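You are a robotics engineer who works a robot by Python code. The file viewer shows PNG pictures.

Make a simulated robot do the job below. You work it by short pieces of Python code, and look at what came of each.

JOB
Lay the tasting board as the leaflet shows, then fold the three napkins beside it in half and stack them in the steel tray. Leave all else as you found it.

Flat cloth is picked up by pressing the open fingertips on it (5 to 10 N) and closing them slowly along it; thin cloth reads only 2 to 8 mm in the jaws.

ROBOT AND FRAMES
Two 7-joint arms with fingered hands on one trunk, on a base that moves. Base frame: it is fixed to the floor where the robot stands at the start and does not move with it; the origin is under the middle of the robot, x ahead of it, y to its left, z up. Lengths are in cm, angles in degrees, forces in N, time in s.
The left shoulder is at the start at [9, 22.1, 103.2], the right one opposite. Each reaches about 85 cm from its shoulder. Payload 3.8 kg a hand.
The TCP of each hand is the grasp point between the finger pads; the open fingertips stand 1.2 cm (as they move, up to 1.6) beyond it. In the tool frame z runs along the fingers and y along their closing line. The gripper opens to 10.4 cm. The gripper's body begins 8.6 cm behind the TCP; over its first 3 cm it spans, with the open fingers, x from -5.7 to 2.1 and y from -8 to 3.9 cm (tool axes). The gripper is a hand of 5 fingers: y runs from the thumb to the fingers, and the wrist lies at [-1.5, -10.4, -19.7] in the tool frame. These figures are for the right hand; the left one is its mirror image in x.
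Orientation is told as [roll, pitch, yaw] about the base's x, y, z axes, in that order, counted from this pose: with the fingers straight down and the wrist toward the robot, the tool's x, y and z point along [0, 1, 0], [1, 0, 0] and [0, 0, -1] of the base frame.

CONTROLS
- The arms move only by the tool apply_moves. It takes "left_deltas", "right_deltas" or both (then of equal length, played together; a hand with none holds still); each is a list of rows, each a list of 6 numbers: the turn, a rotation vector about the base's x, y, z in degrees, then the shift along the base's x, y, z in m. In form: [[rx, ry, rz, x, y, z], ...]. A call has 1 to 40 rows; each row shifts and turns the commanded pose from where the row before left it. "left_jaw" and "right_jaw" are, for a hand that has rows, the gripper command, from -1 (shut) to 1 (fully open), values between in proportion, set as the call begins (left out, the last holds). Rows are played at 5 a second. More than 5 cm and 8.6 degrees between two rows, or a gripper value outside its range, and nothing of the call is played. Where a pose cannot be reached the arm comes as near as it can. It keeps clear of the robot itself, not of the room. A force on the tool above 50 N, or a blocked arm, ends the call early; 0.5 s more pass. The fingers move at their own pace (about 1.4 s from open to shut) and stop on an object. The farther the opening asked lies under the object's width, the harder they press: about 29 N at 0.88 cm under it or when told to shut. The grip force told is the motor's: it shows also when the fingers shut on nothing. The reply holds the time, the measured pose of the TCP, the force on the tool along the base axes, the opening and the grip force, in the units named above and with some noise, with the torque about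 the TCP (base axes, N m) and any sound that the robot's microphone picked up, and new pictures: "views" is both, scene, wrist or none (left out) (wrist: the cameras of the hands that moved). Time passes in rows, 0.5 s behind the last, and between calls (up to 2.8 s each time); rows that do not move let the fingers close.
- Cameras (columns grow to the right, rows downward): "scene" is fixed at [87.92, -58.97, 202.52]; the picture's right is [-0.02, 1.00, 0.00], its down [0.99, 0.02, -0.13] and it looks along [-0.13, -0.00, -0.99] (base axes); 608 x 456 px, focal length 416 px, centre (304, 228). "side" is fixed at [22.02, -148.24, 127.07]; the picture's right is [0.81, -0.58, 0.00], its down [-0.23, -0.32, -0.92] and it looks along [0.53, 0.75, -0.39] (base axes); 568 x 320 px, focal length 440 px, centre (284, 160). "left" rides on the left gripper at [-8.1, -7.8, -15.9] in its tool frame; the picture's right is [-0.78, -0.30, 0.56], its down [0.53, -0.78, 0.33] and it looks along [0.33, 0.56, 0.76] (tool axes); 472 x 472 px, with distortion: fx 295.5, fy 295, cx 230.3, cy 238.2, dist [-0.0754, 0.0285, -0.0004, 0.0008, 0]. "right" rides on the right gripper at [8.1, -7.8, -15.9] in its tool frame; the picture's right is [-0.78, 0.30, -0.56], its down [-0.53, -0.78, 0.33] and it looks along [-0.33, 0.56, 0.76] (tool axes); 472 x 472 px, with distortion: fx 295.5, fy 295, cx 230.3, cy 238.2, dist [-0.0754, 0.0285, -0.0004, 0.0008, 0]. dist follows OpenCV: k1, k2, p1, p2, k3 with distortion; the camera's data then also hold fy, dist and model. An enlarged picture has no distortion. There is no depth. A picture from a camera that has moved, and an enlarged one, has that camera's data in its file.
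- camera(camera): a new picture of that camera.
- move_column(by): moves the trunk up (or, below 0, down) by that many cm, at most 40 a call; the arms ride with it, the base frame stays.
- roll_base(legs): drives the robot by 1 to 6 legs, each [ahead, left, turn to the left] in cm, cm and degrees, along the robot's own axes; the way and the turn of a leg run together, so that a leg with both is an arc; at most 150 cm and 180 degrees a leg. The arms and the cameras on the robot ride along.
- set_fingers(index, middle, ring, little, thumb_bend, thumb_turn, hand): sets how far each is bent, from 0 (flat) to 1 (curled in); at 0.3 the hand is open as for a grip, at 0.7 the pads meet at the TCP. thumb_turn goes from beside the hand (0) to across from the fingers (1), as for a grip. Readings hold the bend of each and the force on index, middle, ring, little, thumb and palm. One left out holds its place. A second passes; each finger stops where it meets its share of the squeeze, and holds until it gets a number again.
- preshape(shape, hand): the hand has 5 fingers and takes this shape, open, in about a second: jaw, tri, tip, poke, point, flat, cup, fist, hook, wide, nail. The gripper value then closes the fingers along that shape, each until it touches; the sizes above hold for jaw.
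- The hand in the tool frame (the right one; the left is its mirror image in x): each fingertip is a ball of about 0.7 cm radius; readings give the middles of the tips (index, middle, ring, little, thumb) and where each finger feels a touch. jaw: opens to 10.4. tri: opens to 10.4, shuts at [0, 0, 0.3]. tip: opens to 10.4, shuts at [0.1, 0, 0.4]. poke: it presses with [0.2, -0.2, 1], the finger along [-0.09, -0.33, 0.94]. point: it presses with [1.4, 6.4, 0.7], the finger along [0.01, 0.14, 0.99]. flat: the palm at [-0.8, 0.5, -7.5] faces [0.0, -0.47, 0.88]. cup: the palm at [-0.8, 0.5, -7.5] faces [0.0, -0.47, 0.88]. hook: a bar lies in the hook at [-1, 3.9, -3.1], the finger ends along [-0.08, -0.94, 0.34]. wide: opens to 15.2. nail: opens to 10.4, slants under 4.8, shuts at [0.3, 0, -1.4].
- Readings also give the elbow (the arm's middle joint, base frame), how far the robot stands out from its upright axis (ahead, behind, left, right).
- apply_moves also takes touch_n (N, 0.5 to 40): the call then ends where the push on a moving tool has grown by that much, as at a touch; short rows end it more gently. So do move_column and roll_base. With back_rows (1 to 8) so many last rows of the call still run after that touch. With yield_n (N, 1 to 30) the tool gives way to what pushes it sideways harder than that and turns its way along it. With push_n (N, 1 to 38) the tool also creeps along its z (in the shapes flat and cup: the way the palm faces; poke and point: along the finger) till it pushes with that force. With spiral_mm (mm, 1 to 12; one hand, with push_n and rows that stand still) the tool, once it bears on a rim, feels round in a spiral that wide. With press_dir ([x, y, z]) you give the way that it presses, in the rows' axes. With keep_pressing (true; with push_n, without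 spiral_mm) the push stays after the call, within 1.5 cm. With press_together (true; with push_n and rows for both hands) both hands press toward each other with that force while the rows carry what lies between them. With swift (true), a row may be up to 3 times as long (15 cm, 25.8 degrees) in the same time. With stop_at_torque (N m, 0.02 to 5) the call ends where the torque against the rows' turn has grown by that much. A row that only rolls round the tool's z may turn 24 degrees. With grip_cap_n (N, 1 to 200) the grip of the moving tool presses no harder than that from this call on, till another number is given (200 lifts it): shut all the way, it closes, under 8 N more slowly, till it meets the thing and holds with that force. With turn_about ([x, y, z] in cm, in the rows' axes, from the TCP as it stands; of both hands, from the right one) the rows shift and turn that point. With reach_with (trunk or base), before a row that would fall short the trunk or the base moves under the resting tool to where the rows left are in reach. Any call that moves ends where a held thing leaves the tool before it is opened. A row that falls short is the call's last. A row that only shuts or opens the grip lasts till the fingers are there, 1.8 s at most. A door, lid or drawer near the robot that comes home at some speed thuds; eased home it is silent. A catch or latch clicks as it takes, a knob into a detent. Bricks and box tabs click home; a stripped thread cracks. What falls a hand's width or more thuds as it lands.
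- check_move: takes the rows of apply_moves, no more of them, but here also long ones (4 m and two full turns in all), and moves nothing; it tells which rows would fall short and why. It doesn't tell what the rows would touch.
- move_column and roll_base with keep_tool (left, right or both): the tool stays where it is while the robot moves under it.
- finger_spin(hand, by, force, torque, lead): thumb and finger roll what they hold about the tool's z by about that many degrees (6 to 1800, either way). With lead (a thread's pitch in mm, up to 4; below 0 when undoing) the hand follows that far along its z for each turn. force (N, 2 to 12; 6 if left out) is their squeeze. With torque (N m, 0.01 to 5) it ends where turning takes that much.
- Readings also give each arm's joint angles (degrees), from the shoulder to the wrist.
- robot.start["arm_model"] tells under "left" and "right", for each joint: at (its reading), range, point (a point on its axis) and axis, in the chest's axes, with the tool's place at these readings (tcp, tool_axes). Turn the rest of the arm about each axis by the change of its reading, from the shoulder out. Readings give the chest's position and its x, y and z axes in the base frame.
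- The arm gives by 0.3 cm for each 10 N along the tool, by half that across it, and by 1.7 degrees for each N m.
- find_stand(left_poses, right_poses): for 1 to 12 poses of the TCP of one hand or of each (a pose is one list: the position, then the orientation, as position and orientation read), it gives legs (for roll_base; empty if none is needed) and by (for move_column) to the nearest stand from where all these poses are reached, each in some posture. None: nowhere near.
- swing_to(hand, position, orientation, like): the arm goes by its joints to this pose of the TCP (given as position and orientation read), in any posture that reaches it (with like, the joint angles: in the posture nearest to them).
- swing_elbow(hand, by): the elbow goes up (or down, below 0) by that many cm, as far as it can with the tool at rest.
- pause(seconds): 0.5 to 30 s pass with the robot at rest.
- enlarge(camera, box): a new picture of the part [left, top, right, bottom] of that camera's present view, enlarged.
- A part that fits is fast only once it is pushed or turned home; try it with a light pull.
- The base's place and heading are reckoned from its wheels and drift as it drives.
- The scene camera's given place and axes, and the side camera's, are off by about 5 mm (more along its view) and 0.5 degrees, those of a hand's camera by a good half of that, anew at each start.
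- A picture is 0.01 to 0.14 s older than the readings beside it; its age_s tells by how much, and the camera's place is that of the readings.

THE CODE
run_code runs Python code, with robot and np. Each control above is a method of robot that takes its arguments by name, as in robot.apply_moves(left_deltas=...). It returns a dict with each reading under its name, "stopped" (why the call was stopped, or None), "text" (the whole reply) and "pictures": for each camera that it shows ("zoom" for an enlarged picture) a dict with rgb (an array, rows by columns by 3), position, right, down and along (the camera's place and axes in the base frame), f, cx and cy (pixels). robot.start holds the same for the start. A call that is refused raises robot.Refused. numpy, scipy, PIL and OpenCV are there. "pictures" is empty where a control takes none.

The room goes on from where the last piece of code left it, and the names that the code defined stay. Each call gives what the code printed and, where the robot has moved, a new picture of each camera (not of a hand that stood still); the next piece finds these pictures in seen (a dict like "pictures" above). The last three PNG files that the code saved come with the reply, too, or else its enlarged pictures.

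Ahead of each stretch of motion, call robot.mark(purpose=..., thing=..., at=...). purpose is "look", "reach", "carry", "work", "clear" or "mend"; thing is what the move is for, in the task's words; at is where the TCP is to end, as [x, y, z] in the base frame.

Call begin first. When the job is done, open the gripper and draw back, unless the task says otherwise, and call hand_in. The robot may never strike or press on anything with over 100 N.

Request:
begin()

```text
The code runs in /workdir/runs/start0.
time: 0.0
left_position: [49.13, -7.96, 104.92]
left_orientation: [0.1, 0.0, 0.0]
left_force: [-0.1, 0.5, -0.3]
left_moment: [-0.04, 0.01, 0.03]
left_finger_gap: 10.37
left_grip_force: 0.0
left_shape: jaw
left_bend: [0.3, 0.3, 0.3, 0.3, 0.3, 0.97]
left_finger forces: [0.0, 0.0, 0.1, 0.0, 0.0, 0.1]
left_fingertips: [[-0.52, 5.81, 0.31], [1.13, 5.84, 0.43], [2.85, 6.0, -0.04], [4.28, 5.7, -1.92], [-0.03, -5.87, 0.21]]
left_joint angles: [113.8, 5.2, -60.9, 94.8, 59.6, -115.2, 75.0]
left_elbow: [37.84, 22.5, 108.23]
right_position: [38.31, -44.13, 104.5]
right_orientation: [0.1, 0.0, 0.0]
right_force: [0.4, 0.1, -0.8]
right_moment: [0.0, -0.03, -0.02]
right_finger_gap: 10.36
right_grip_force: 0.1
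right_shape: jaw
right_bend: [0.3, 0.3, 0.3, 0.3, 0.3, 0.97]
right_finger forces: [0.0, 0.0, 0.1, 0.0, 0.1, 0.1]
right_fingertips: [[0.6, 5.77, 0.29], [-1.06, 5.97, 0.41], [-2.78, 5.91, -0.04], [-4.34, 5.73, -1.93], [0.03, -5.97, 0.2]]
right_joint angles: [72.0, 129.3, -32.3, 118.9, 120.5, -66.6, 4.9]
right_elbow: [-3.57, -45.92, 114.85]
trunk travel left (down, up): [-12.5, 33.1]
robot x, y, heading: [0.14, 0.04, -0.0]
stands out: [56.7, 31.6, 29.0, 52.5]
chest position: [5.2, -0.02, 104.32]
chest axes: [[0.9593, 0.0, -0.2825], [0.0, 1.0, 0.0001], [0.2825, -0.0001, 0.9593]]
at 0 s; pictures: scene, right, left, side
```

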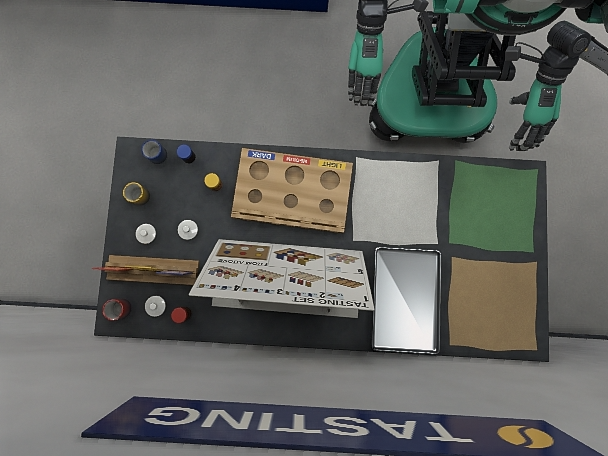

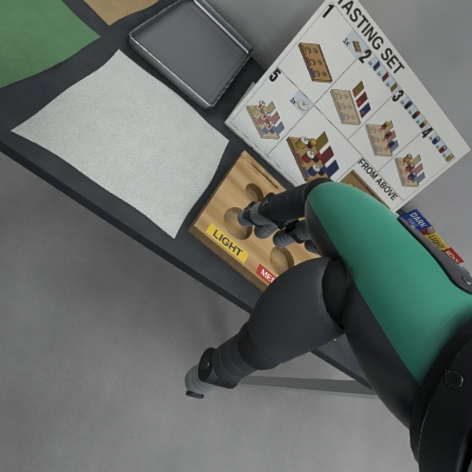

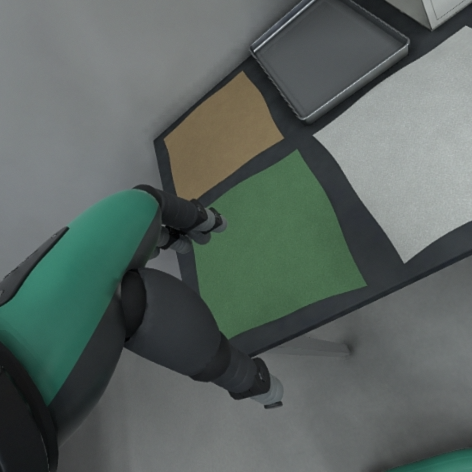

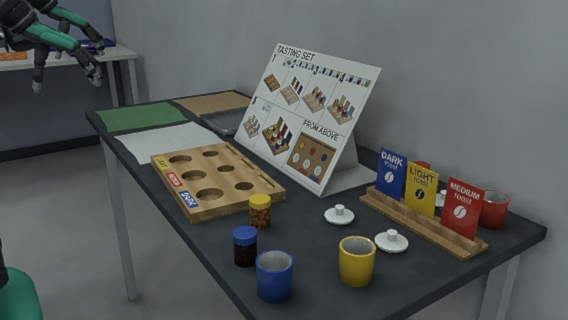

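```python
from PIL import Image
import os
def save(p, name):
    Image.fromarray(np.asarray(p['rgb']).astype(np.uint8)).save(name)
r=robot.enlarge(camera='scene', box=[180,230,384,320]); z=r['pictures']['zoom']; print({k:v for k,v in z.items() if k!='rgb'}, z['rgb'].shape)
Image.fromarray(z['rgb']).rotate(180).save('a.png')
r=robot.enlarge(camera='side', box=[225,35,395,200]); z=r['pictures']['zoom']; save(z,'b.png')
r=robot.enlarge(camera='right', box=[220,0,472,220]); z=r['pictures']['zoom']; save(z,'c.png')
print(robot.start.keys())
print(robot.start['arm_model'])
```

```text
{'position': array([ 87.92, -58.97, 202.52]), 'right': array([-0.0222,  0.9998,  0.    ]), 'down': array([ 0.9911,  0.022 , -0.1314]), 'along': array([-0.1314, -0.0029, -0.9913]), 'f': 1239.5, 'cx': 369.6, 'cy': 87.9, 'age_s': 0.037} (456, 608, 3)
dict_keys(['stopped', 'text', 'time', 'left_position', 'left_orientation', 'left_force', 'left_moment', 'left_finger_gap', 'left_grip_force', 'left_shape', 'left_bend', 'left_finger forces', 'left_fingertips', 'left_joint angles', 'left_elbow', 'right_position', 'right_orientation', 'right_force', 'right_moment', 'right_finger_gap', 'right_grip_force', 'right_shape', 'right_bend', 'right_finger forces', 'right_fingertips', 'right_joint angles', 'right_elbow', 'trunk travel left (down, up)', 'robot x, y, heading', 'stands out', 'chest position', 'chest axes', 'pictures', 'arm_model'])
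{'left': {'at': [113.83, 5.17, -60.85, 94.8, 59.63, -115.17, 74.96], 'range': [[-66.0, 170.0], [-23.0, 147.0], [-147.0, 147.0], [2.0, 144.0], [-164.0, 164.0], [-115.0, 115.0], [-172.0, 172.0]], 'point': [[3.97, 15.22, 0.02], [3.97, 22.12, 0.02], [11.95, 22.91, 3.54], [30.2, 22.18, 13.18], [30.75, 13.05, 19.13], [26.27, -6.44, 28.99], [30.68, -6.44, 25.71]], 'axis': [[0.0, -1.0, 0.0001], [-0.4042, 0.0001, 0.9147], [-0.911, -0.09, -0.4026], [0.3931, -0.4852, -0.7811], [0.2008, 0.8743, -0.442], [-0.5754, -0.2599, -0.7755], [-0.803, -0.0007, 0.596]], 'slides': [False, False, False, False, False, False, False], 'tcp': [41.86, -7.93, 13.02], 'tool_axes': [[-0.0008, 1.0, 0.0001], [0.9592, 0.0007, 0.2826], [0.2826, 0.0003, -0.9592]]}, 'right': {'at': [72.01, 129.28, -32.35, 118.91, 120.53, -66.57, 4.85], 'range': [[-66.0, 170.0], [-23.0, 147.0], [-147.0, 147.0], [2.0, 144.0], [-164.0, 164.0], [-115.0, 115.0], [-172.0, 172.0]], 'point': [[3.97, -15.2, 0.02], [3.97, -22.1, 0.02], [-1.31, -28.88, 1.73], [-11.69, -45.7, 7.73], [-3.24, -47.37, 14.42], [16.04, -45.64, 25.51], [20.45, -45.64, 22.23]], 'axis': [[0.0, -1.0, 0.0001], [-0.3086, -0.0001, -0.9512], [-0.6023, -0.774, 0.1955], [-0.4568, 0.535, 0.7107], [0.8642, 0.0777, 0.4971], [0.0505, -0.9964, 0.0679], [0.8029, 0.0001, -0.5961]], 'slides': [False, False, False, False, False, False, False], 'tcp': [31.63, -44.14, 9.53], 'tool_axes': [[-0.0001, 1.0, 0.0001], [0.9593, 0.0, 0.2825], [0.2825, 0.0001, -0.9593]]}}
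at 0 s; pictures: a.png, b.png, c.png
```

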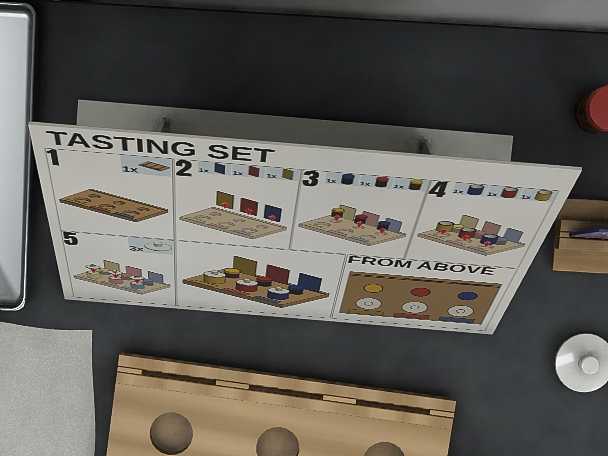

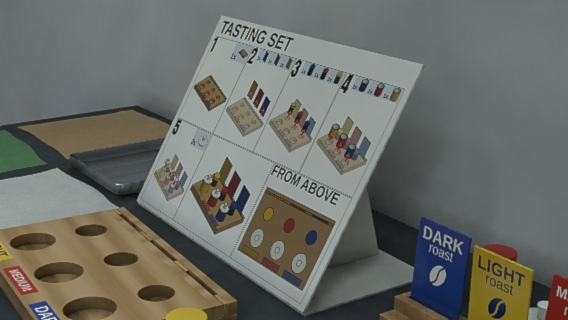

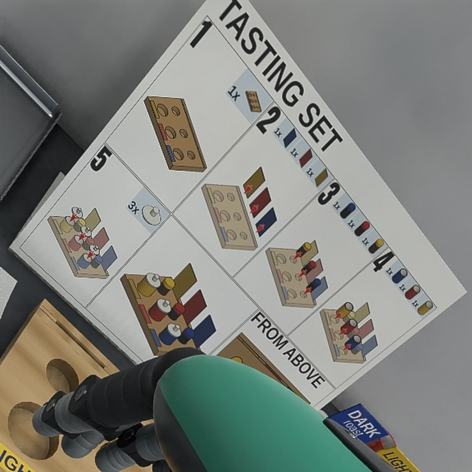

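```python
import cv2
def zoom(cam, box, name=None, rot=0):
    r=robot.enlarge(camera=cam, box=box); z=r['pictures']['zoom']
    if name:
        im=Image.fromarray(z['rgb'])
        if rot: im=im.rotate(rot,expand=True)
        im.save(name)
    return z
z1=zoom('scene',[280,240,380,315],'a.png',180)
z2=zoom('scene',[190,235,290,310],'b.png',180)
z3=zoom('side',[255,100,355,200],'c.png')
```

```text
at 0 s; pictures: a.png, b.png, c.png
```

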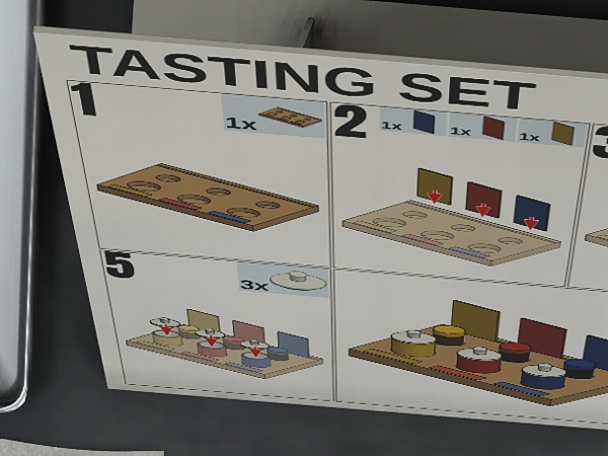

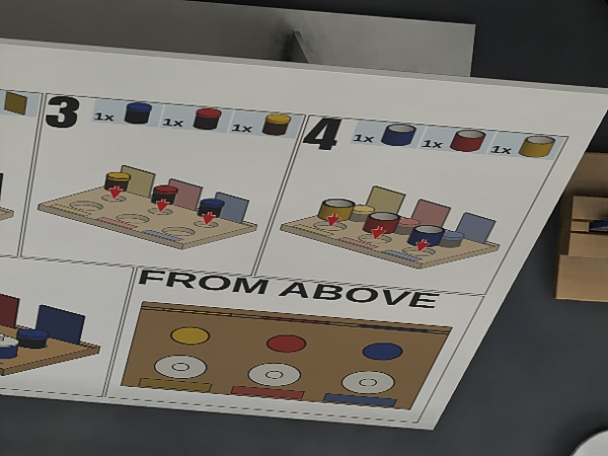

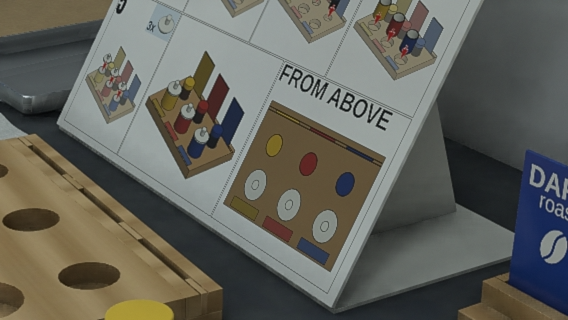

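```python
zs1=zoom('scene',[90,130,240,242],'a.png')
zs2=zoom('scene',[85,230,235,342],'b.png')
zs3=zoom('scene',[222,140,362,245],'c.png')
```

```text
at 0 s; pictures: a.png, b.png, c.png
```

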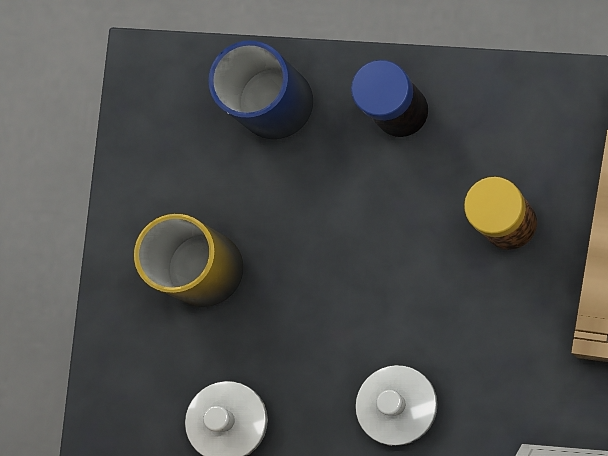

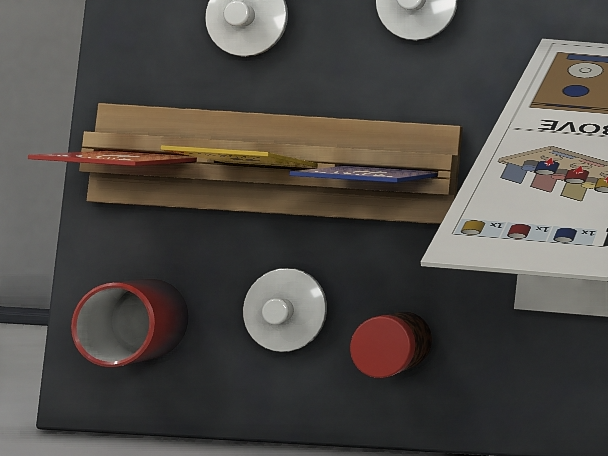

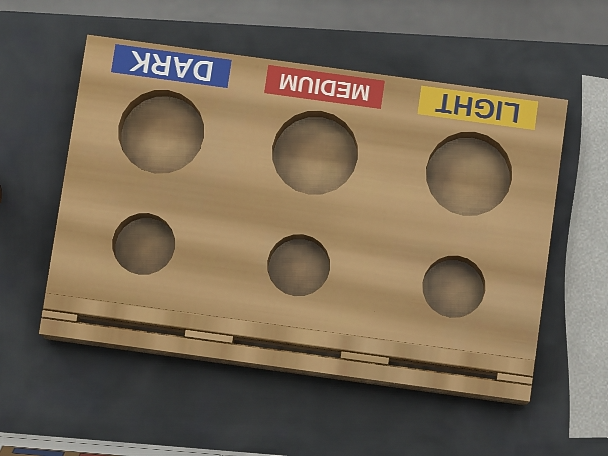

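```python
zd1=zoom('side',[210,185,420,310],'a.png')
zd2=zoom('side',[345,135,535,265],'b.png')
zd3=zoom('side',[140,130,300,225],'c.png')
```

```text
at 0 s; pictures: a.png, b.png, c.png
```

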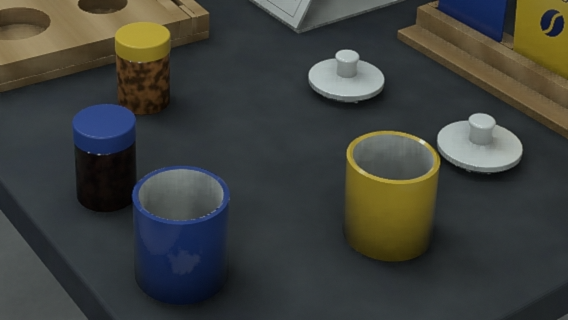

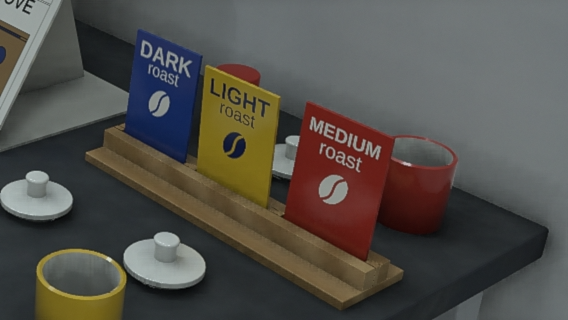

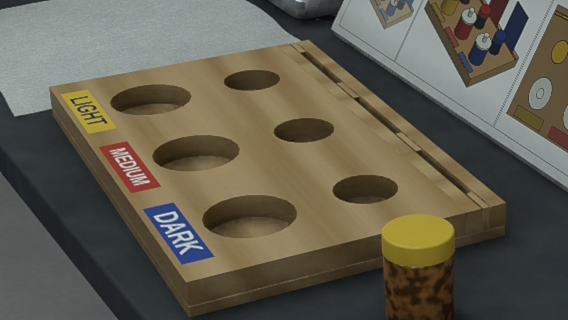

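```python
def ray(p,u,v):
    if p.get('dist') is not None:
        K=np.array([[p['f'],0,p['cx']],[0,p.get('fy',p['f']),p['cy']],[0,0,1.]])
        x,y=cv2.undistortPoints(np.array([[[u,v]]],float),K,np.array(p['dist'],float))[0,0]
    else:
        x=(u-p['cx'])/p['f']; y=(v-p['cy'])/p['f']
    d=np.array(p['along'])+x*np.array(p['right'])+y*np.array(p['down'])
    return np.array(p['position'],float), d/np.linalg.norm(d)
def onz(p,u,v,z):
    o,d=ray(p,u,v); return o+d*(z-o[2])/d[2]
def tri(*obs):
    A=np.zeros((3,3));b=np.zeros(3);R=[]
    for p,u,v in obs:
        o,d=ray(p,u,v); M=np.eye(3)-np.outer(d,d); A+=M;b+=M@o;R.append((o,M))
    X=np.linalg.solve(A,b)
    return X, [round(float(np.linalg.norm(M@(X-o))),2) for o,M in R]
def proj(p,X):
    X=np.atleast_2d(np.array(X,float))-np.array(p['position'])
    c=np.stack([X@np.array(p['right']),X@np.array(p['down']),X@np.array(p['along'])],1)
    x=c[:,0]/c[:,2];y=c[:,1]/c[:,2]
    if p.get('dist') is not None:
        k1,k2,p1,p2,k3=p['dist']; r2=x*x+y*y; g=1+k1*r2+k2*r2*r2+k3*r2**3
        x,y=x*g+2*p1*x*y+p2*(r2+2*x*x), y*g+p1*(r2+2*y*y)+2*p2*x*y
    return np.stack([p['cx']+p['f']*x,p['cy']+p.get('fy',p['f'])*y],1)
np.set_printoptions(precision=2,suppress=True,linewidth=160)
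S0=robot.start['pictures']
for k,p in S0.items(): print(k,{a:b for a,b in p.items() if a!='rgb'})
pairs={
'board near-right top':((zs3,87,35),(zd3,187,283)),
'board near-left top':((zs3,568,99),(zd3,49,86)),
'board far-left top':((zs3,530,402),(zd3,309,40)),
'board far-right top':((zs3,39,334),(zd3,506,203)),
'blue cup top':((zs1,249,79),(zd1,181,194)),
'yellow cup top':((zs1,174,253),(zd1,393,157)),
'blue jar top':((zs1,381,88),(zd1,104,122)),
'yellow jar top':((zs1,494,205),(zd1,143,35)),
'lidA knob':((zs1,389,402),(zd1,347,56)),
'lidB knob':((zs1,216,418),(zd1,482,121)),
'red cup top':((zs2,113,324),(zd2,417,152)),
'red jar top':((zs2,381,346),(zd2,236,73)),
'red card TR':((zs2,28,157),(zd2,395,139)),
'red card TL':((zs2,135,162),(zd2,307,102)),
'yellow card TR':((zs2,161,148),(zd2,280,96)),
'yellow card TL':((zs2,267,153),(zd2,206,65)),
'blue card TR':((zs2,290,174),(zd2,202,56)),
'blue card TL':((zs2,396,180),(zd2,138,29)),
'table far right':((zs2,37,428),(zd2,548,229)),
}
for k,v in pairs.items(): print(k,*tri(*v))
```

```text
scene {'position': array([ 87.92, -58.97, 202.52]), 'right': array([-0.02,  1.  ,  0.  ]), 'down': array([ 0.99,  0.02, -0.13]), 'along': array([-0.13, -0.  , -0.99]), 'f': 415.9, 'cx': 304.0, 'cy': 228.0, 'age_s': 0.037}
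right {'position': array([ 30.41, -35.98, 120.4 ]), 'right': array([ 0.3 , -0.78,  0.56]), 'down': array([-0.78, -0.54, -0.33]), 'along': array([ 0.56, -0.33, -0.76]), 'f': 295.5, 'cx': 230.3, 'cy': 238.2, 'fy': 295.0, 'dist': array([-0.08,  0.03, -0.  ,  0.  ,  0.  ]), 'model': 'radial', 'age_s': 0.045}
left {'position': array([ 41.21, -16.16, 120.79]), 'right': array([-0.3 , -0.78, -0.56]), 'down': array([-0.78,  0.53, -0.33]), 'along': array([ 0.56,  0.34, -0.76]), 'f': 295.5, 'cx': 230.3, 'cy': 238.2, 'fy': 295.0, 'dist': array([-0.08,  0.03, -0.  ,  0.  ,  0.  ]), 'model': 'radial', 'age_s': 0.05}
side {'position': array([  22.02, -148.24,  127.07]), 'right': array([ 0.81, -0.58,  0.  ]), 'down': array([-0.23, -0.32, -0.92]), 'along': array([ 0.53,  0.75, -0.39]), 'f': 439.6, 'cx': 284.0, 'cy': 160.0, 'age_s': 0.044}
board near-right top [ 49.62 -78.22  84.85] [0.55, 0.55]
board near-left top [ 53.41 -45.77  85.1 ] [0.52, 0.52]
board far-left top [ 73.9  -48.19  84.95] [0.58, 0.58]
board far-right top [ 70.05 -80.65  84.81] [0.59, 0.59]
blue cup top [  51.6  -103.52   88.18] [0.56, 0.56]
yellow cup top [  64.08 -107.93   88.15] [0.56, 0.56]
blue jar top [ 52.02 -94.22  88.05] [0.56, 0.56]
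yellow jar top [ 60.28 -85.88  88.12] [0.59, 0.59]
lidA knob [ 73.82 -93.25  85.27] [0.58, 0.58]
lidB knob [  75.19 -105.37   85.24] [0.59, 0.59]
red cup top [  96.53 -111.05   88.05] [0.58, 0.58]
red jar top [ 97.66 -93.06  87.98] [0.63, 0.63]
red card TR [  85.7  -114.74   93.94] [0.59, 0.59]
red card TL [  85.9  -107.81   93.97] [0.6, 0.6]
yellow card TR [  84.98 -106.17   94.07] [0.61, 0.61]
yellow card TL [ 85.17 -99.3   94.08] [0.59, 0.59]
blue card TR [ 86.49 -97.79  93.98] [0.62, 0.62]
blue card TL [ 86.71 -90.89  94.04] [0.57, 0.57]
table far right [ 104.17 -118.45   82.16] [0.59, 0.59]
at 0 s; pictures: none, as the robot has not moved
```

```python
zs4=zoom('scene',[345,145,555,265],'a.png')
zs5=zoom('scene',[360,235,560,370],'b.png')
zd4=zoom('side',[75,75,275,180],'c.png')
```

```text
at 0 s; pictures: a.png, b.png, c.png
```

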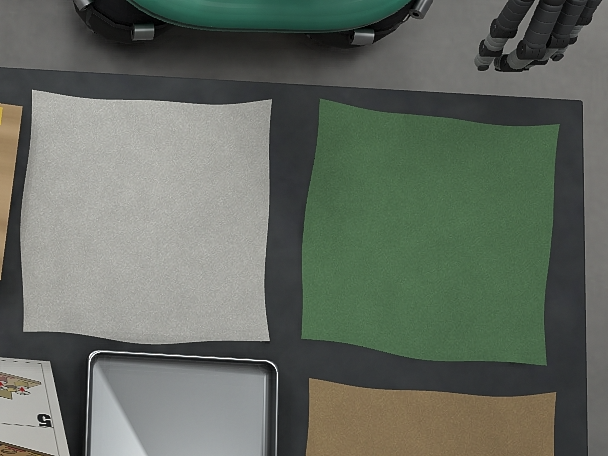

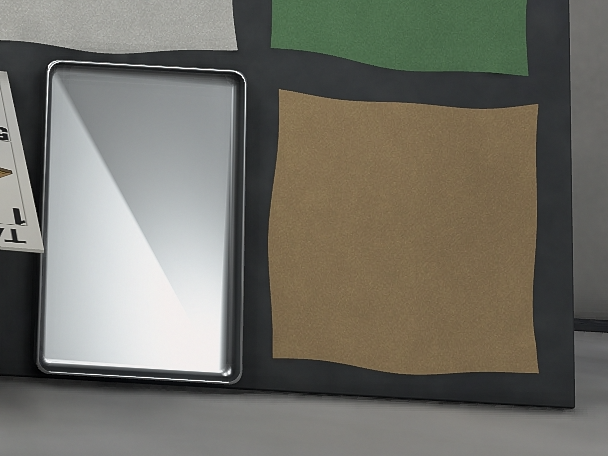

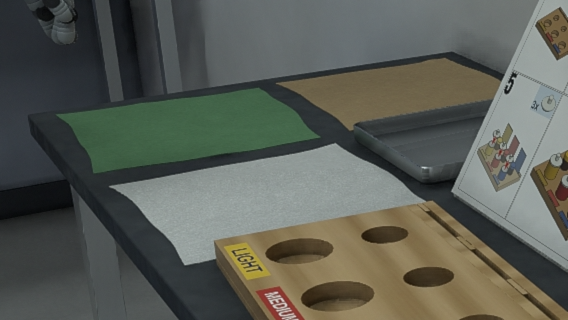

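```python
zs6=zoom('scene',[320,35,420,110],'a.png')
zs7=zoom('scene',[485,80,585,155],'b.png')
zd5=zoom('side',[0,5,150,100],'c.png')
def Rtool(ori):
    from scipy.spatial.transform import Rotation as Rot
    R0=np.array([[0,1,0],[1,0,0],[0,0,-1.]]).T
    return Rot.from_euler('xyz',ori,degrees=True).as_matrix()@R0
st=robot.start
for h in ['left','right']:
    R=Rtool(st[h+'_orientation']); T=np.array(st[h+'_position'])+np.array(st[h+'_fingertips'])@R.T
    print(h,T)
    print(proj(zs6 if h=='right' else zs7,T)); print(proj(zd5,T))
```

```text
left [[ 54.94  -8.48 104.61]
 [ 54.97  -6.83 104.49]
 [ 55.13  -5.11 104.96]
 [ 54.83  -3.68 106.85]
 [ 43.26  -7.99 104.71]]
[[178.47 432.54]
 [218.26 435.06]
 [267.73 436.15]
 [329.62 414.47]
 [179.06 153.94]]
[[341.48 167.09]
 [337.05 165.81]
 [332.92 157.66]
 [321.83 134.66]
 [196.54 178.84]]
right [[ 44.08 -43.53 104.21]
 [ 44.28 -45.19 104.09]
 [ 44.22 -46.91 104.54]
 [ 44.04 -48.47 106.42]
 [ 32.34 -44.1  104.3 ]]
[[304.9  433.44]
 [263.77 438.51]
 [223.01 431.6 ]
 [189.82 406.53]
 [291.82 161.95]]
[[315.86 262.29]
 [325.78 268.42]
 [330.59 266.81]
 [329.24 242.66]
 [121.37 287.8 ]]
at 0 s; pictures: a.png, b.png, c.png
```

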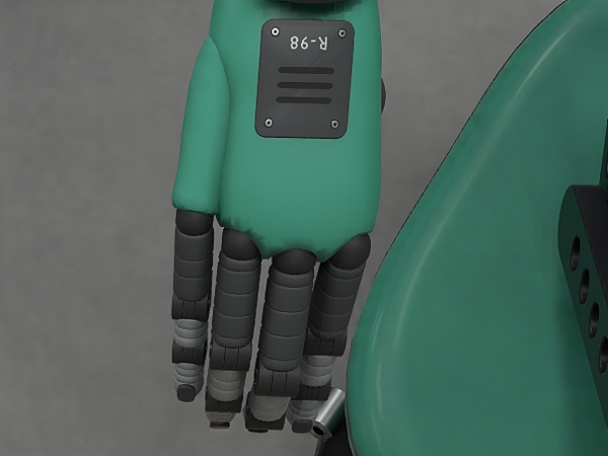

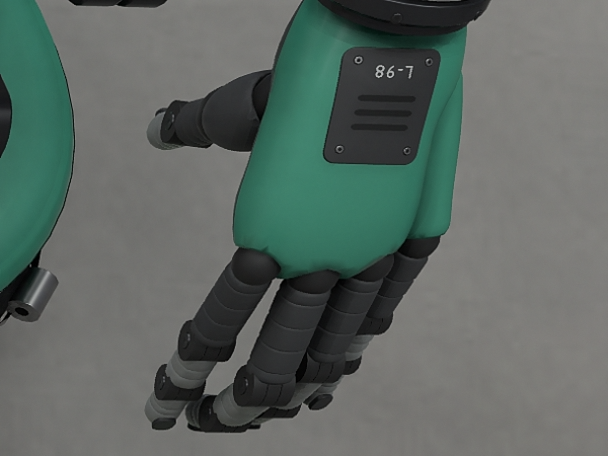

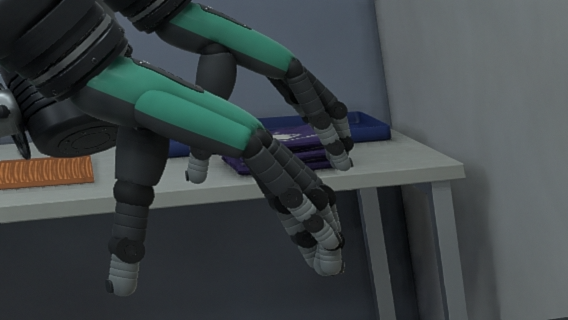

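```python
zr1=zoom('right',[0,20,270,290],'a.png')
zl1=zoom('left',[140,30,440,330],'b.png')
zr2=zoom('right',[170,130,320,280],'c.png')
```

```text
at 0 s; pictures: a.png, b.png, c.png
```

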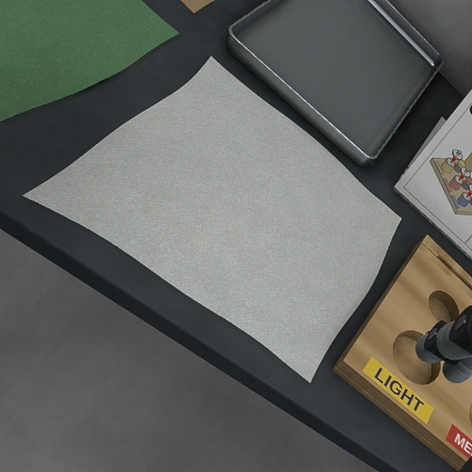

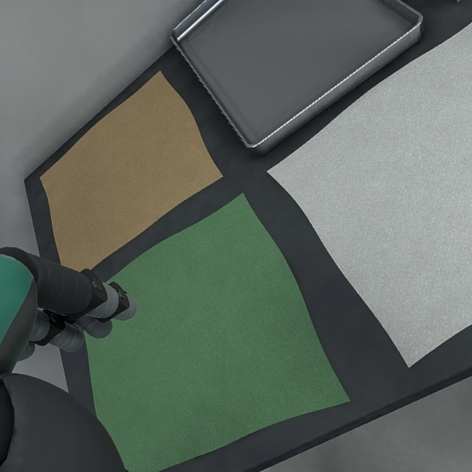

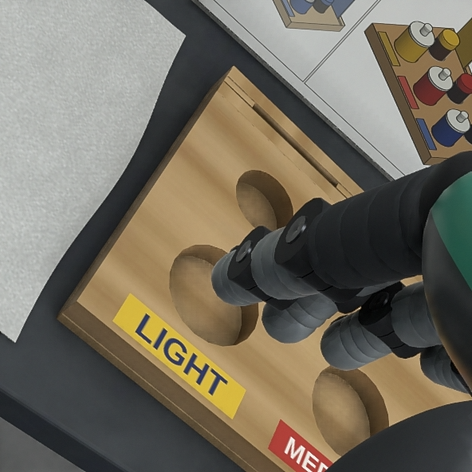

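```python
from scipy.optimize import least_squares
from scipy.spatial.transform import Rotation as Rot
def tag(p,c): p['cam']=c; return p
for p in [zs1,zs2,zs3,zs4,zs5,zs6,zs7,S0['scene']]: tag(p,'scene')
for p in [zd1,zd2,zd3,zd4,zd5,S0['side']]: tag(p,'side')
for p in [zr1,zr2,S0['right']]: tag(p,'right')
for p in [zl1,S0['left']]: tag(p,'left')
CAL={c:np.zeros(6) for c in ['scene','side','left','right']}
def cal(p,par=None):
    par=CAL[p['cam']] if par is None else par
    B=np.stack([p['right'],p['down'],p['along']],1).astype(float)
    B2=B@Rot.from_rotvec(np.radians(par[:3])).as_matrix()
    q={k:v for k,v in p.items()}
    q['position']=np.array(p['position'])+B@par[3:]
    q['right'],q['down'],q['along']=B2.T
    return q
ties=dict(pairs)
ties['board near-left top']+=((zr2,64,313),)
ties['board far-left top']+=((zr2,233,66),)
ties.update({
'W nl':((zs4,272,99),(zd4,109,186),(zr1,23,195),(zl1,409,367)),
'W nr':((zs4,33,90),(zd4,185,265),(zr1,310,382),(zr2,15,342)),
'W fl':((zs4,269,341),(zd4,335,143),(zr1,211,56),(zl1,267,171)),
'W fr':((zs4,23,331),(zr1,402,218),(zr2,186,36)),
'G nr':((zs4,320,99),(zd4,94,173),(zl1,350,401)),
'G nl':((zs4,560,124),(zd4,56,114)),
'G fl':((zs4,546,365),(zd4,259,88)),
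'G fr':((zs4,302,339),(zd4,320,137),(zr1,179,33),(zl1,243,193)),
'B nr':((zs4,309,378),(zs5,279,89),(zl1,223,177),(zr1,194,13)),
'B nl':((zs4,556,392),(zs5,538,104),(zd4,277,83)),
'B fl':((zs5,539,373),(zd4,444,58),(zl1,40,177)),
'B fr':((zs5,273,358),(zl1,161,70)),
'T nl':((zs4,582,101),(zd4,28,114)),
'T fl':((zs5,574,407),(zd4,452,52),(zl1,24,180)),
})
Rr=Rtool(st['right_orientation']); TR=np.array(st['right_position'])+np.array(st['right_fingertips'])@Rr.T
Rl=Rtool(st['left_orientation']); TL=np.array(st['left_position'])+np.array(st['left_fingertips'])@Rl.T
known=[(TR[4],zd5,123,284),(TL[4],zd5,197,174),(TL[4],zs7,163,130),(TL[0],zs7,162,412),(TR[0],zs6,301,415),(TR[3],zs6,188,385)]
names=list(ties); cams=list(CAL)
flat=[n for n in names if n[:2] in('W ','G ','B ')]
def res(x):
    P={c:x[6*i:6*i+6] for i,c in enumerate(cams)}; X=x[24:].reshape(-1,3); r=[]
    for n,Xi in zip(names,X):
        for p,u,v in ties[n]:
            r+=list((proj(cal(p,P[p['cam']]),Xi)[0]-[u,v])/1.3)
    for Xk,p,u,v in known: r+=list((proj(cal(p,P[p['cam']]),Xk)[0]-[u,v])/4)
    for c in cams:
        s=1 if c in('scene','side') else .6
        r+=list(P[c][:3]/(0.35*s))+list(P[c][3:]/(np.array([.35,.35,.7])*s))
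    for grp,s in [(flat,.06),([n for n in names if n.startswith('board')],.04),([n for n in names if 'card' in n],.05),([n for n in names if 'cup' in n],.06),([n for n in names if 'jar' in n],.06),(['T nl','T fl','table far right'],.08)]:
        zz=np.array([X[names.index(n),2] for n in grp]); r+=list((zz-zz.mean())/s)
    return np.array(r)
x0=np.concatenate([np.zeros(24)]+[tri(*ties[n])[0] for n in names])
sol=least_squares(res,x0,loss='soft_l1')
for i,c in enumerate(cams): CAL[c]=sol.x[6*i:6*i+6].copy(); print(c,CAL[c])
PT={n:X for n,X in zip(names,sol.x[24:].reshape(-1,3))}
for n in names: print(n,PT[n],[np.round(proj(cal(p),PT[n])[0]-[u,v],1).tolist() for p,u,v in ties[n]])
for Xk,p,u,v in known: print(proj(cal(p),Xk)[0]-[u,v])
```

```text
scene [-0.51  0.07 -0.05 -0.06  0.24 -1.24]
side [ 0.   -0.03 -0.2  -0.04 -0.01  0.05]
left [ 0.12  0.12  0.02  0.02 -0.15  0.19]
right [-0.34 -0.32 -0.14 -0.13  0.11  0.04]
board near-right top [ 50.19 -78.07  84.46] [[-0.1, 0.1], [-0.1, -0.0]]
board near-left top [ 53.81 -45.23  84.44] [[0.5, -1.2], [-2.2, 1.8], [8.4, -7.3]]
board far-left top [ 74.7  -47.62  84.47] [[-0.1, 0.7], [-0.2, 0.1], [-0.5, 0.6]]
board far-right top [ 70.85 -80.42  84.46] [[0.0, 0.2], [-0.1, 0.2]]
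blue cup top [  52.25 -103.51   87.91] [[-0.1, -0.0], [-0.1, -0.2]]
yellow cup top [  64.89 -107.88   87.91] [[0.2, -0.2], [0.2, -0.1]]
blue jar top [ 52.64 -94.17  87.78] [[-0.2, -0.1], [-0.0, -0.4]]
yellow jar top [ 60.96 -85.73  87.8 ] [[-0.1, 0.4], [-0.4, 0.2]]
lidA knob [ 74.7  -93.09  85.  ] [[0.1, -0.1], [0.2, -0.0]]
lidB knob [  76.13 -105.27   85.  ] [[0.0, -0.0], [0.0, -0.0]]
red cup top [  97.74 -110.94   87.92] [[0.4, -0.1], [0.4, 0.2]]
red jar top [ 98.81 -92.83  87.8 ] [[0.1, 0.1], [-0.0, 0.3]]
red card TR [  86.76 -114.66   93.9 ] [[-0.4, -0.0], [-0.2, -0.4]]
red card TL [  86.92 -107.69   93.91] [[-0.2, -0.0], [-0.1, -0.3]]
yellow card TR [  86.   -106.05   93.93] [[0.0, 0.3], [-0.2, 0.7]]
yellow card TL [ 86.15 -99.15  93.93] [[0.2, 0.1], [0.1, 0.6]]
blue card TR [ 87.47 -97.61  93.91] [[-0.3, 0.1], [-0.3, -0.3]]
blue card TL [ 87.67 -90.69  93.92] [[0.3, -0.3], [0.6, 0.0]]
table far right [ 105.53 -118.38   82.04] [[0.0, -0.2], [0.2, -0.4]]
W nl [ 51.98 -19.21  82.32] [[-0.6, 0.2], [0.5, -0.7], [-0.4, 0.1], [0.1, 0.1]]
W nr [ 51.64 -44.02  82.33] [[-0.7, 0.6], [1.0, -1.0], [-0.3, 0.6], [-0.6, 0.3]]
W fl [ 77.17 -19.84  82.34] [[0.5, 0.1], [0.6, 0.5], [-0.0, 0.5], [0.1, 0.4]]
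W fr [ 76.75 -44.72  82.33] [[0.5, 0.4], [-0.3, 0.6], [0.2, 0.1]]
G nr [ 51.78 -14.2   82.31] [[-0.3, -0.6], [0.0, -0.4], [-0.3, -0.2]]
G nl [53.95 10.6  82.32] [[-0.1, 0.3], [-0.3, 0.0]]
G fl [78.97  8.02 82.32] [[-0.2, 0.2], [-0.4, -0.6]]
G fr [ 76.81 -16.56  82.32] [[-0.3, -0.7], [0.8, 0.0], [-0.3, -0.1], [-0.4, -0.1]]
B nr [ 80.77 -15.88  82.31] [[0.2, -0.3], [0.1, -0.2], [0.1, -1.1], [-0.0, -0.2]]
B nl [81.69  8.9  82.32] [[-0.3, 0.4], [-0.1, 0.2], [-1.4, -0.3]]
B fl [106.77   7.86  82.32] [[0.1, -0.0], [0.1, -0.3], [0.4, 0.1]]
B fr [105.96 -17.    82.32] [[-0.2, -0.1], [-0.4, -0.1]]
T nl [51.32 13.18 82.07] [[0.2, -0.3], [0.4, 0.6]]
T fl [109.84  11.14  82.06] [[0.2, 0.2], [-0.4, -0.0], [1.1, -0.1]]
[0.55 0.96]
[2.02 2.25]
[2.16 4.08]
[ 0.92 -1.63]
[-1.1  -2.56]
[-2.06  0.64]
at 0 s; pictures: none, as the robot has not moved
```

```python
def Z(cam,box,name=None,rot=0):
    return cal(tag(zoom(cam,box,name,rot),cam))
def rectify(p,z,x0,x1,y0,y1,s=20,name=None,grid=1):
    # top view: up = +x, left = +y
    H=int((x1-x0)*s);W=int((y1-y0)*s)
    xs=x1-(np.arange(H)+.5)/s; ys=y1-(np.arange(W)+.5)/s
    X=np.stack([np.repeat(xs,W),np.tile(ys,H),np.full(H*W,z)],1)
    uv=proj(p,X).reshape(H,W,2).astype(np.float32)
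    im=cv2.remap(np.ascontiguousarray(p['rgb']),uv[...,0],uv[...,1],cv2.INTER_CUBIC)
    raw=im.copy()
    if grid:
        for x in np.arange(np.ceil(x0/grid)*grid,x1,grid):
            r=int(round((x1-x)*s-.5)); cv2.line(im,(0,r),(8,r),(0,255,255),1); cv2.putText(im,'%g'%x,(10,r+4),0,.35,(0,255,255),1)
        for y in np.arange(np.ceil(y0/grid)*grid,y1,grid):
            c=int(round((y1-y)*s-.5)); cv2.line(im,(c,0),(c,8),(0,255,255),1); cv2.putText(im,'%g'%y,(c-12,20),0,.35,(0,255,255),1)
        for x in np.arange(np.ceil(x0/grid)*grid,x1,grid):
            for y in np.arange(np.ceil(y0/grid)*grid,y1,grid):
                cv2.circle(im,(int(round((y1-y)*s-.5)),int(round((x1-x)*s-.5))),1,(0,255,255),-1)
    if name: Image.fromarray(im).save(name)
    return raw
zb1=Z('scene',[228,180,298,232],'a.png')
zb2=Z('scene',[285,185,355,237],'b.png')
zb3=Z('side',[205,135,295,200],'c.png')
```

```text
at 0 s; pictures: a.png, b.png, c.png
```

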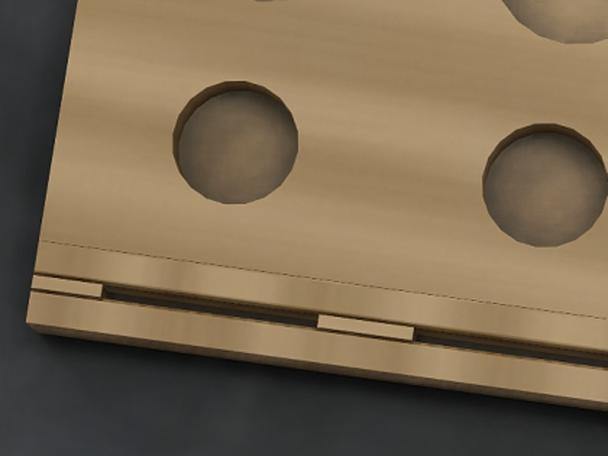

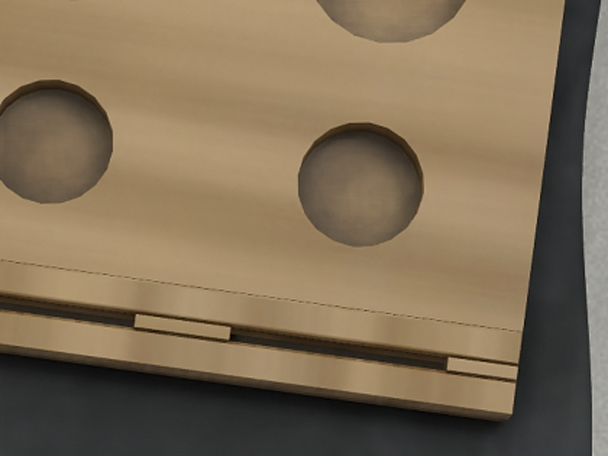

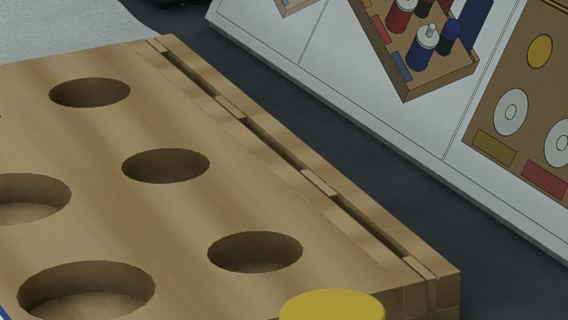

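```python
ZB=84.46; ZT=82.06
def P(p,u,v,z=ZB): return onz(p,u,v,z)
print('slot dark', P(zb1,102,290),P(zb1,318,321),'edges',P(zb1,210,298),P(zb1,208,314))
print('slot med', P(zb1,414,334),P(zb2,135,320))
print('slot light', P(zb2,230,333),P(zb2,447,364))
cs3=cal(zs3)
holes={'jar blue':(143.5,243.5,31.3),'jar red':(298.5,265,31.3),'jar yellow':(454,286.5,31.3),'cup blue':(161,131.5,42.5),'cup red':(315,152.5,42.5),'cup yellow':(469,173.5,42.7)}
HO={}
for k,(u,v,r) in holes.items():
    HO[k]=P(cs3,u,v); print(k,HO[k],np.linalg.norm(P(cs3,u-r,v)-P(cs3,u+r,v)))
print(P(zb1,235.5,142.5),P(zb1,545,185),P(zb2,360.5,184.5),np.linalg.norm(P(zb2,298,184)-P(zb2,423.5,184)))
cs1=cal(zs1);cs2=cal(zs2)
def dia(p,u0,u1,v,z): return np.linalg.norm(onz(p,u0,v,z)-onz(p,u1,v,z))
print('cup',dia(cs1,134,214,253,87.9),'inner',dia(cs1,139,209,253,87.9),'jar cap',dia(cs1,464.5,523.5,205,87.8),'lid',dia(cs1,356,437,405,83.3),'knob',dia(cs1,376.5,402,402,85))
zh1=Z('scene',[90,245,150,290],'a.png')
zh2=Z('scene',[143,245,203,290],'b.png')
zh3=Z('side',[315,195,415,258],'c.png')
```

```text
slot dark [ 69.67 -77.93  84.46] [ 70.55 -70.68  84.46] edges [ 69.86 -74.31  84.46] [ 70.4  -74.36  84.46]
slot med [ 70.92 -67.46  84.46] [ 71.74 -60.23  84.46]
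slot light [ 72.11 -57.06  84.46] [ 72.98 -49.81  84.46]
jar blue [ 64.53 -73.68  84.46] 4.20370514735916
jar red [ 65.76 -63.23  84.46] 4.198503173707574
jar yellow [ 66.98 -52.78  84.46] 4.193317235589657
cup blue [ 56.8  -72.78  84.46] 5.752525951791008
cup red [ 58.01 -62.32  84.46] 5.745542164807421
cup yellow [ 59.22 -51.89  84.46] 5.765580203993984
[ 64.56 -73.66  84.46] [ 65.77 -63.23  84.46] [ 66.99 -52.79  84.46] 4.203525513677971
cup 5.591649071517783 inner 4.892692936263989 jar cap 4.144359229373512 lid 5.823136193474719 knob 1.8077040179797592
at 0 s; pictures: a.png, b.png, c.png
```

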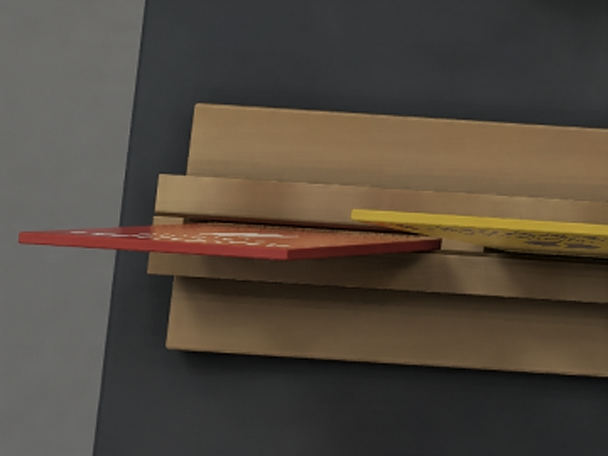

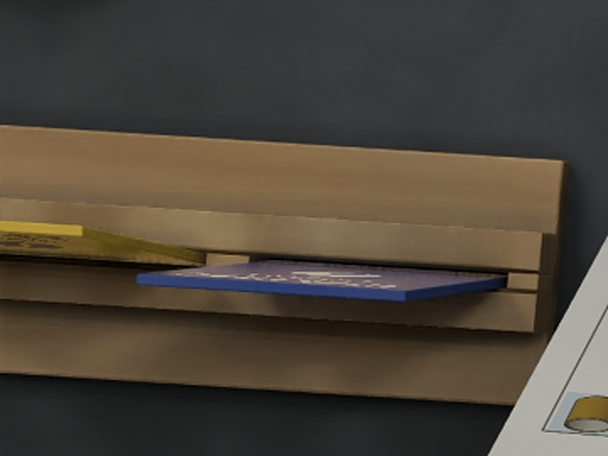

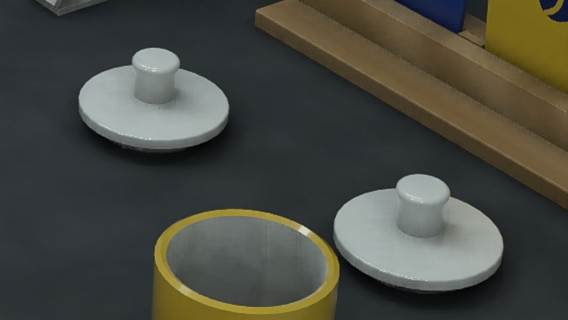

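```python
zz=Z('scene',[350,0,608,170],'a.png')
zq=Z('side',[0,0,284,320],'b.png')
sc=cal(S0['scene']); sd=cal(S0['side'])
for n,a,b in [('leaf top right',(189,294),(382,67)),('leaf top left',(374,310),(278,43)),('leaf bot right',(219,239),(321,196)),('leaf bot left',(362,251),(234,139))]:
    print(n,*tri((sc,*a),(sd,*b)))
print('table near right',onz(cs1,110,28,ZT),'near left',PT['T nl'])
print('base front',onz(sc,432,139,15),onz(sc,432,139,25),onz(sc,372,125,8),onz(sc,495,128,8))
print('knee',onz(sc,450,104,55),onz(sc,450,104,45),onz(sc,450,104,70))
print('lidC',onz(cs2,276,311,85))
poses=[[87.5,-94,92.5,0,0,0],[86.8,-111,92.5,0,0,0],[72.5,-53.4,92,0,0,-7],[97.7,-111,87,0,0,-60],[98.8,-92.8,87,0,0,-60],[52.2,-103.5,87,0,0,-60],[59.2,-51.9,88,0,0,-60],[67,-52.8,88,0,0,-90],[56.8,-72.8,88,0,0,-90]]
print(robot.find_stand(right_poses=poses)['text'])
poses=[[87.5,-94,92.5,0,0,0],[86.8,-111,92.5,0,0,0],[72.5,-53.4,92,0,0,-7],[97.7,-111,87,0,0,0],[98.8,-92.8,87,0,0,0],[52.2,-103.5,87,0,0,0],[59.2,-51.9,88,0,0,0],[67,-52.8,88,0,0,0],[56.8,-72.8,88,0,0,0]]
print(robot.find_stand(right_poses=poses)['text'])
```

```text
leaf top right [ 92.25 -84.77 108.92] [0.1, 0.1]
leaf top left [ 94.79 -43.   108.68] [0.0, 0.0]
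leaf bot right [ 77.33 -84.07  82.7 ] [0.19, 0.19]
leaf bot left [ 79.74 -42.14  82.57] [0.02, 0.02]
table near right [  46.74 -116.4    82.06] near left [51.32 13.18 82.07]
base front [21.5  -0.12 15.  ] [25.04 -3.25 25.  ] [ 12.61 -27.2    8.  ] [12.73 32.96  8.  ]
knee [21.94 -5.67 55.  ] [17.47 -2.08 45.  ] [ 28.63 -11.05  70.  ]
lidC [  96.84 -101.07   85.  ]
legs: [[22.5, -67.5, 0.0], [0.0, 0.0, 60.0]]
by: 20.0
legs: [[22.5, -82.5, 0.0], [0.0, 0.0, 60.0]]
by: 30.0
at 0 s; pictures: scene, side, a.png, b.png
```

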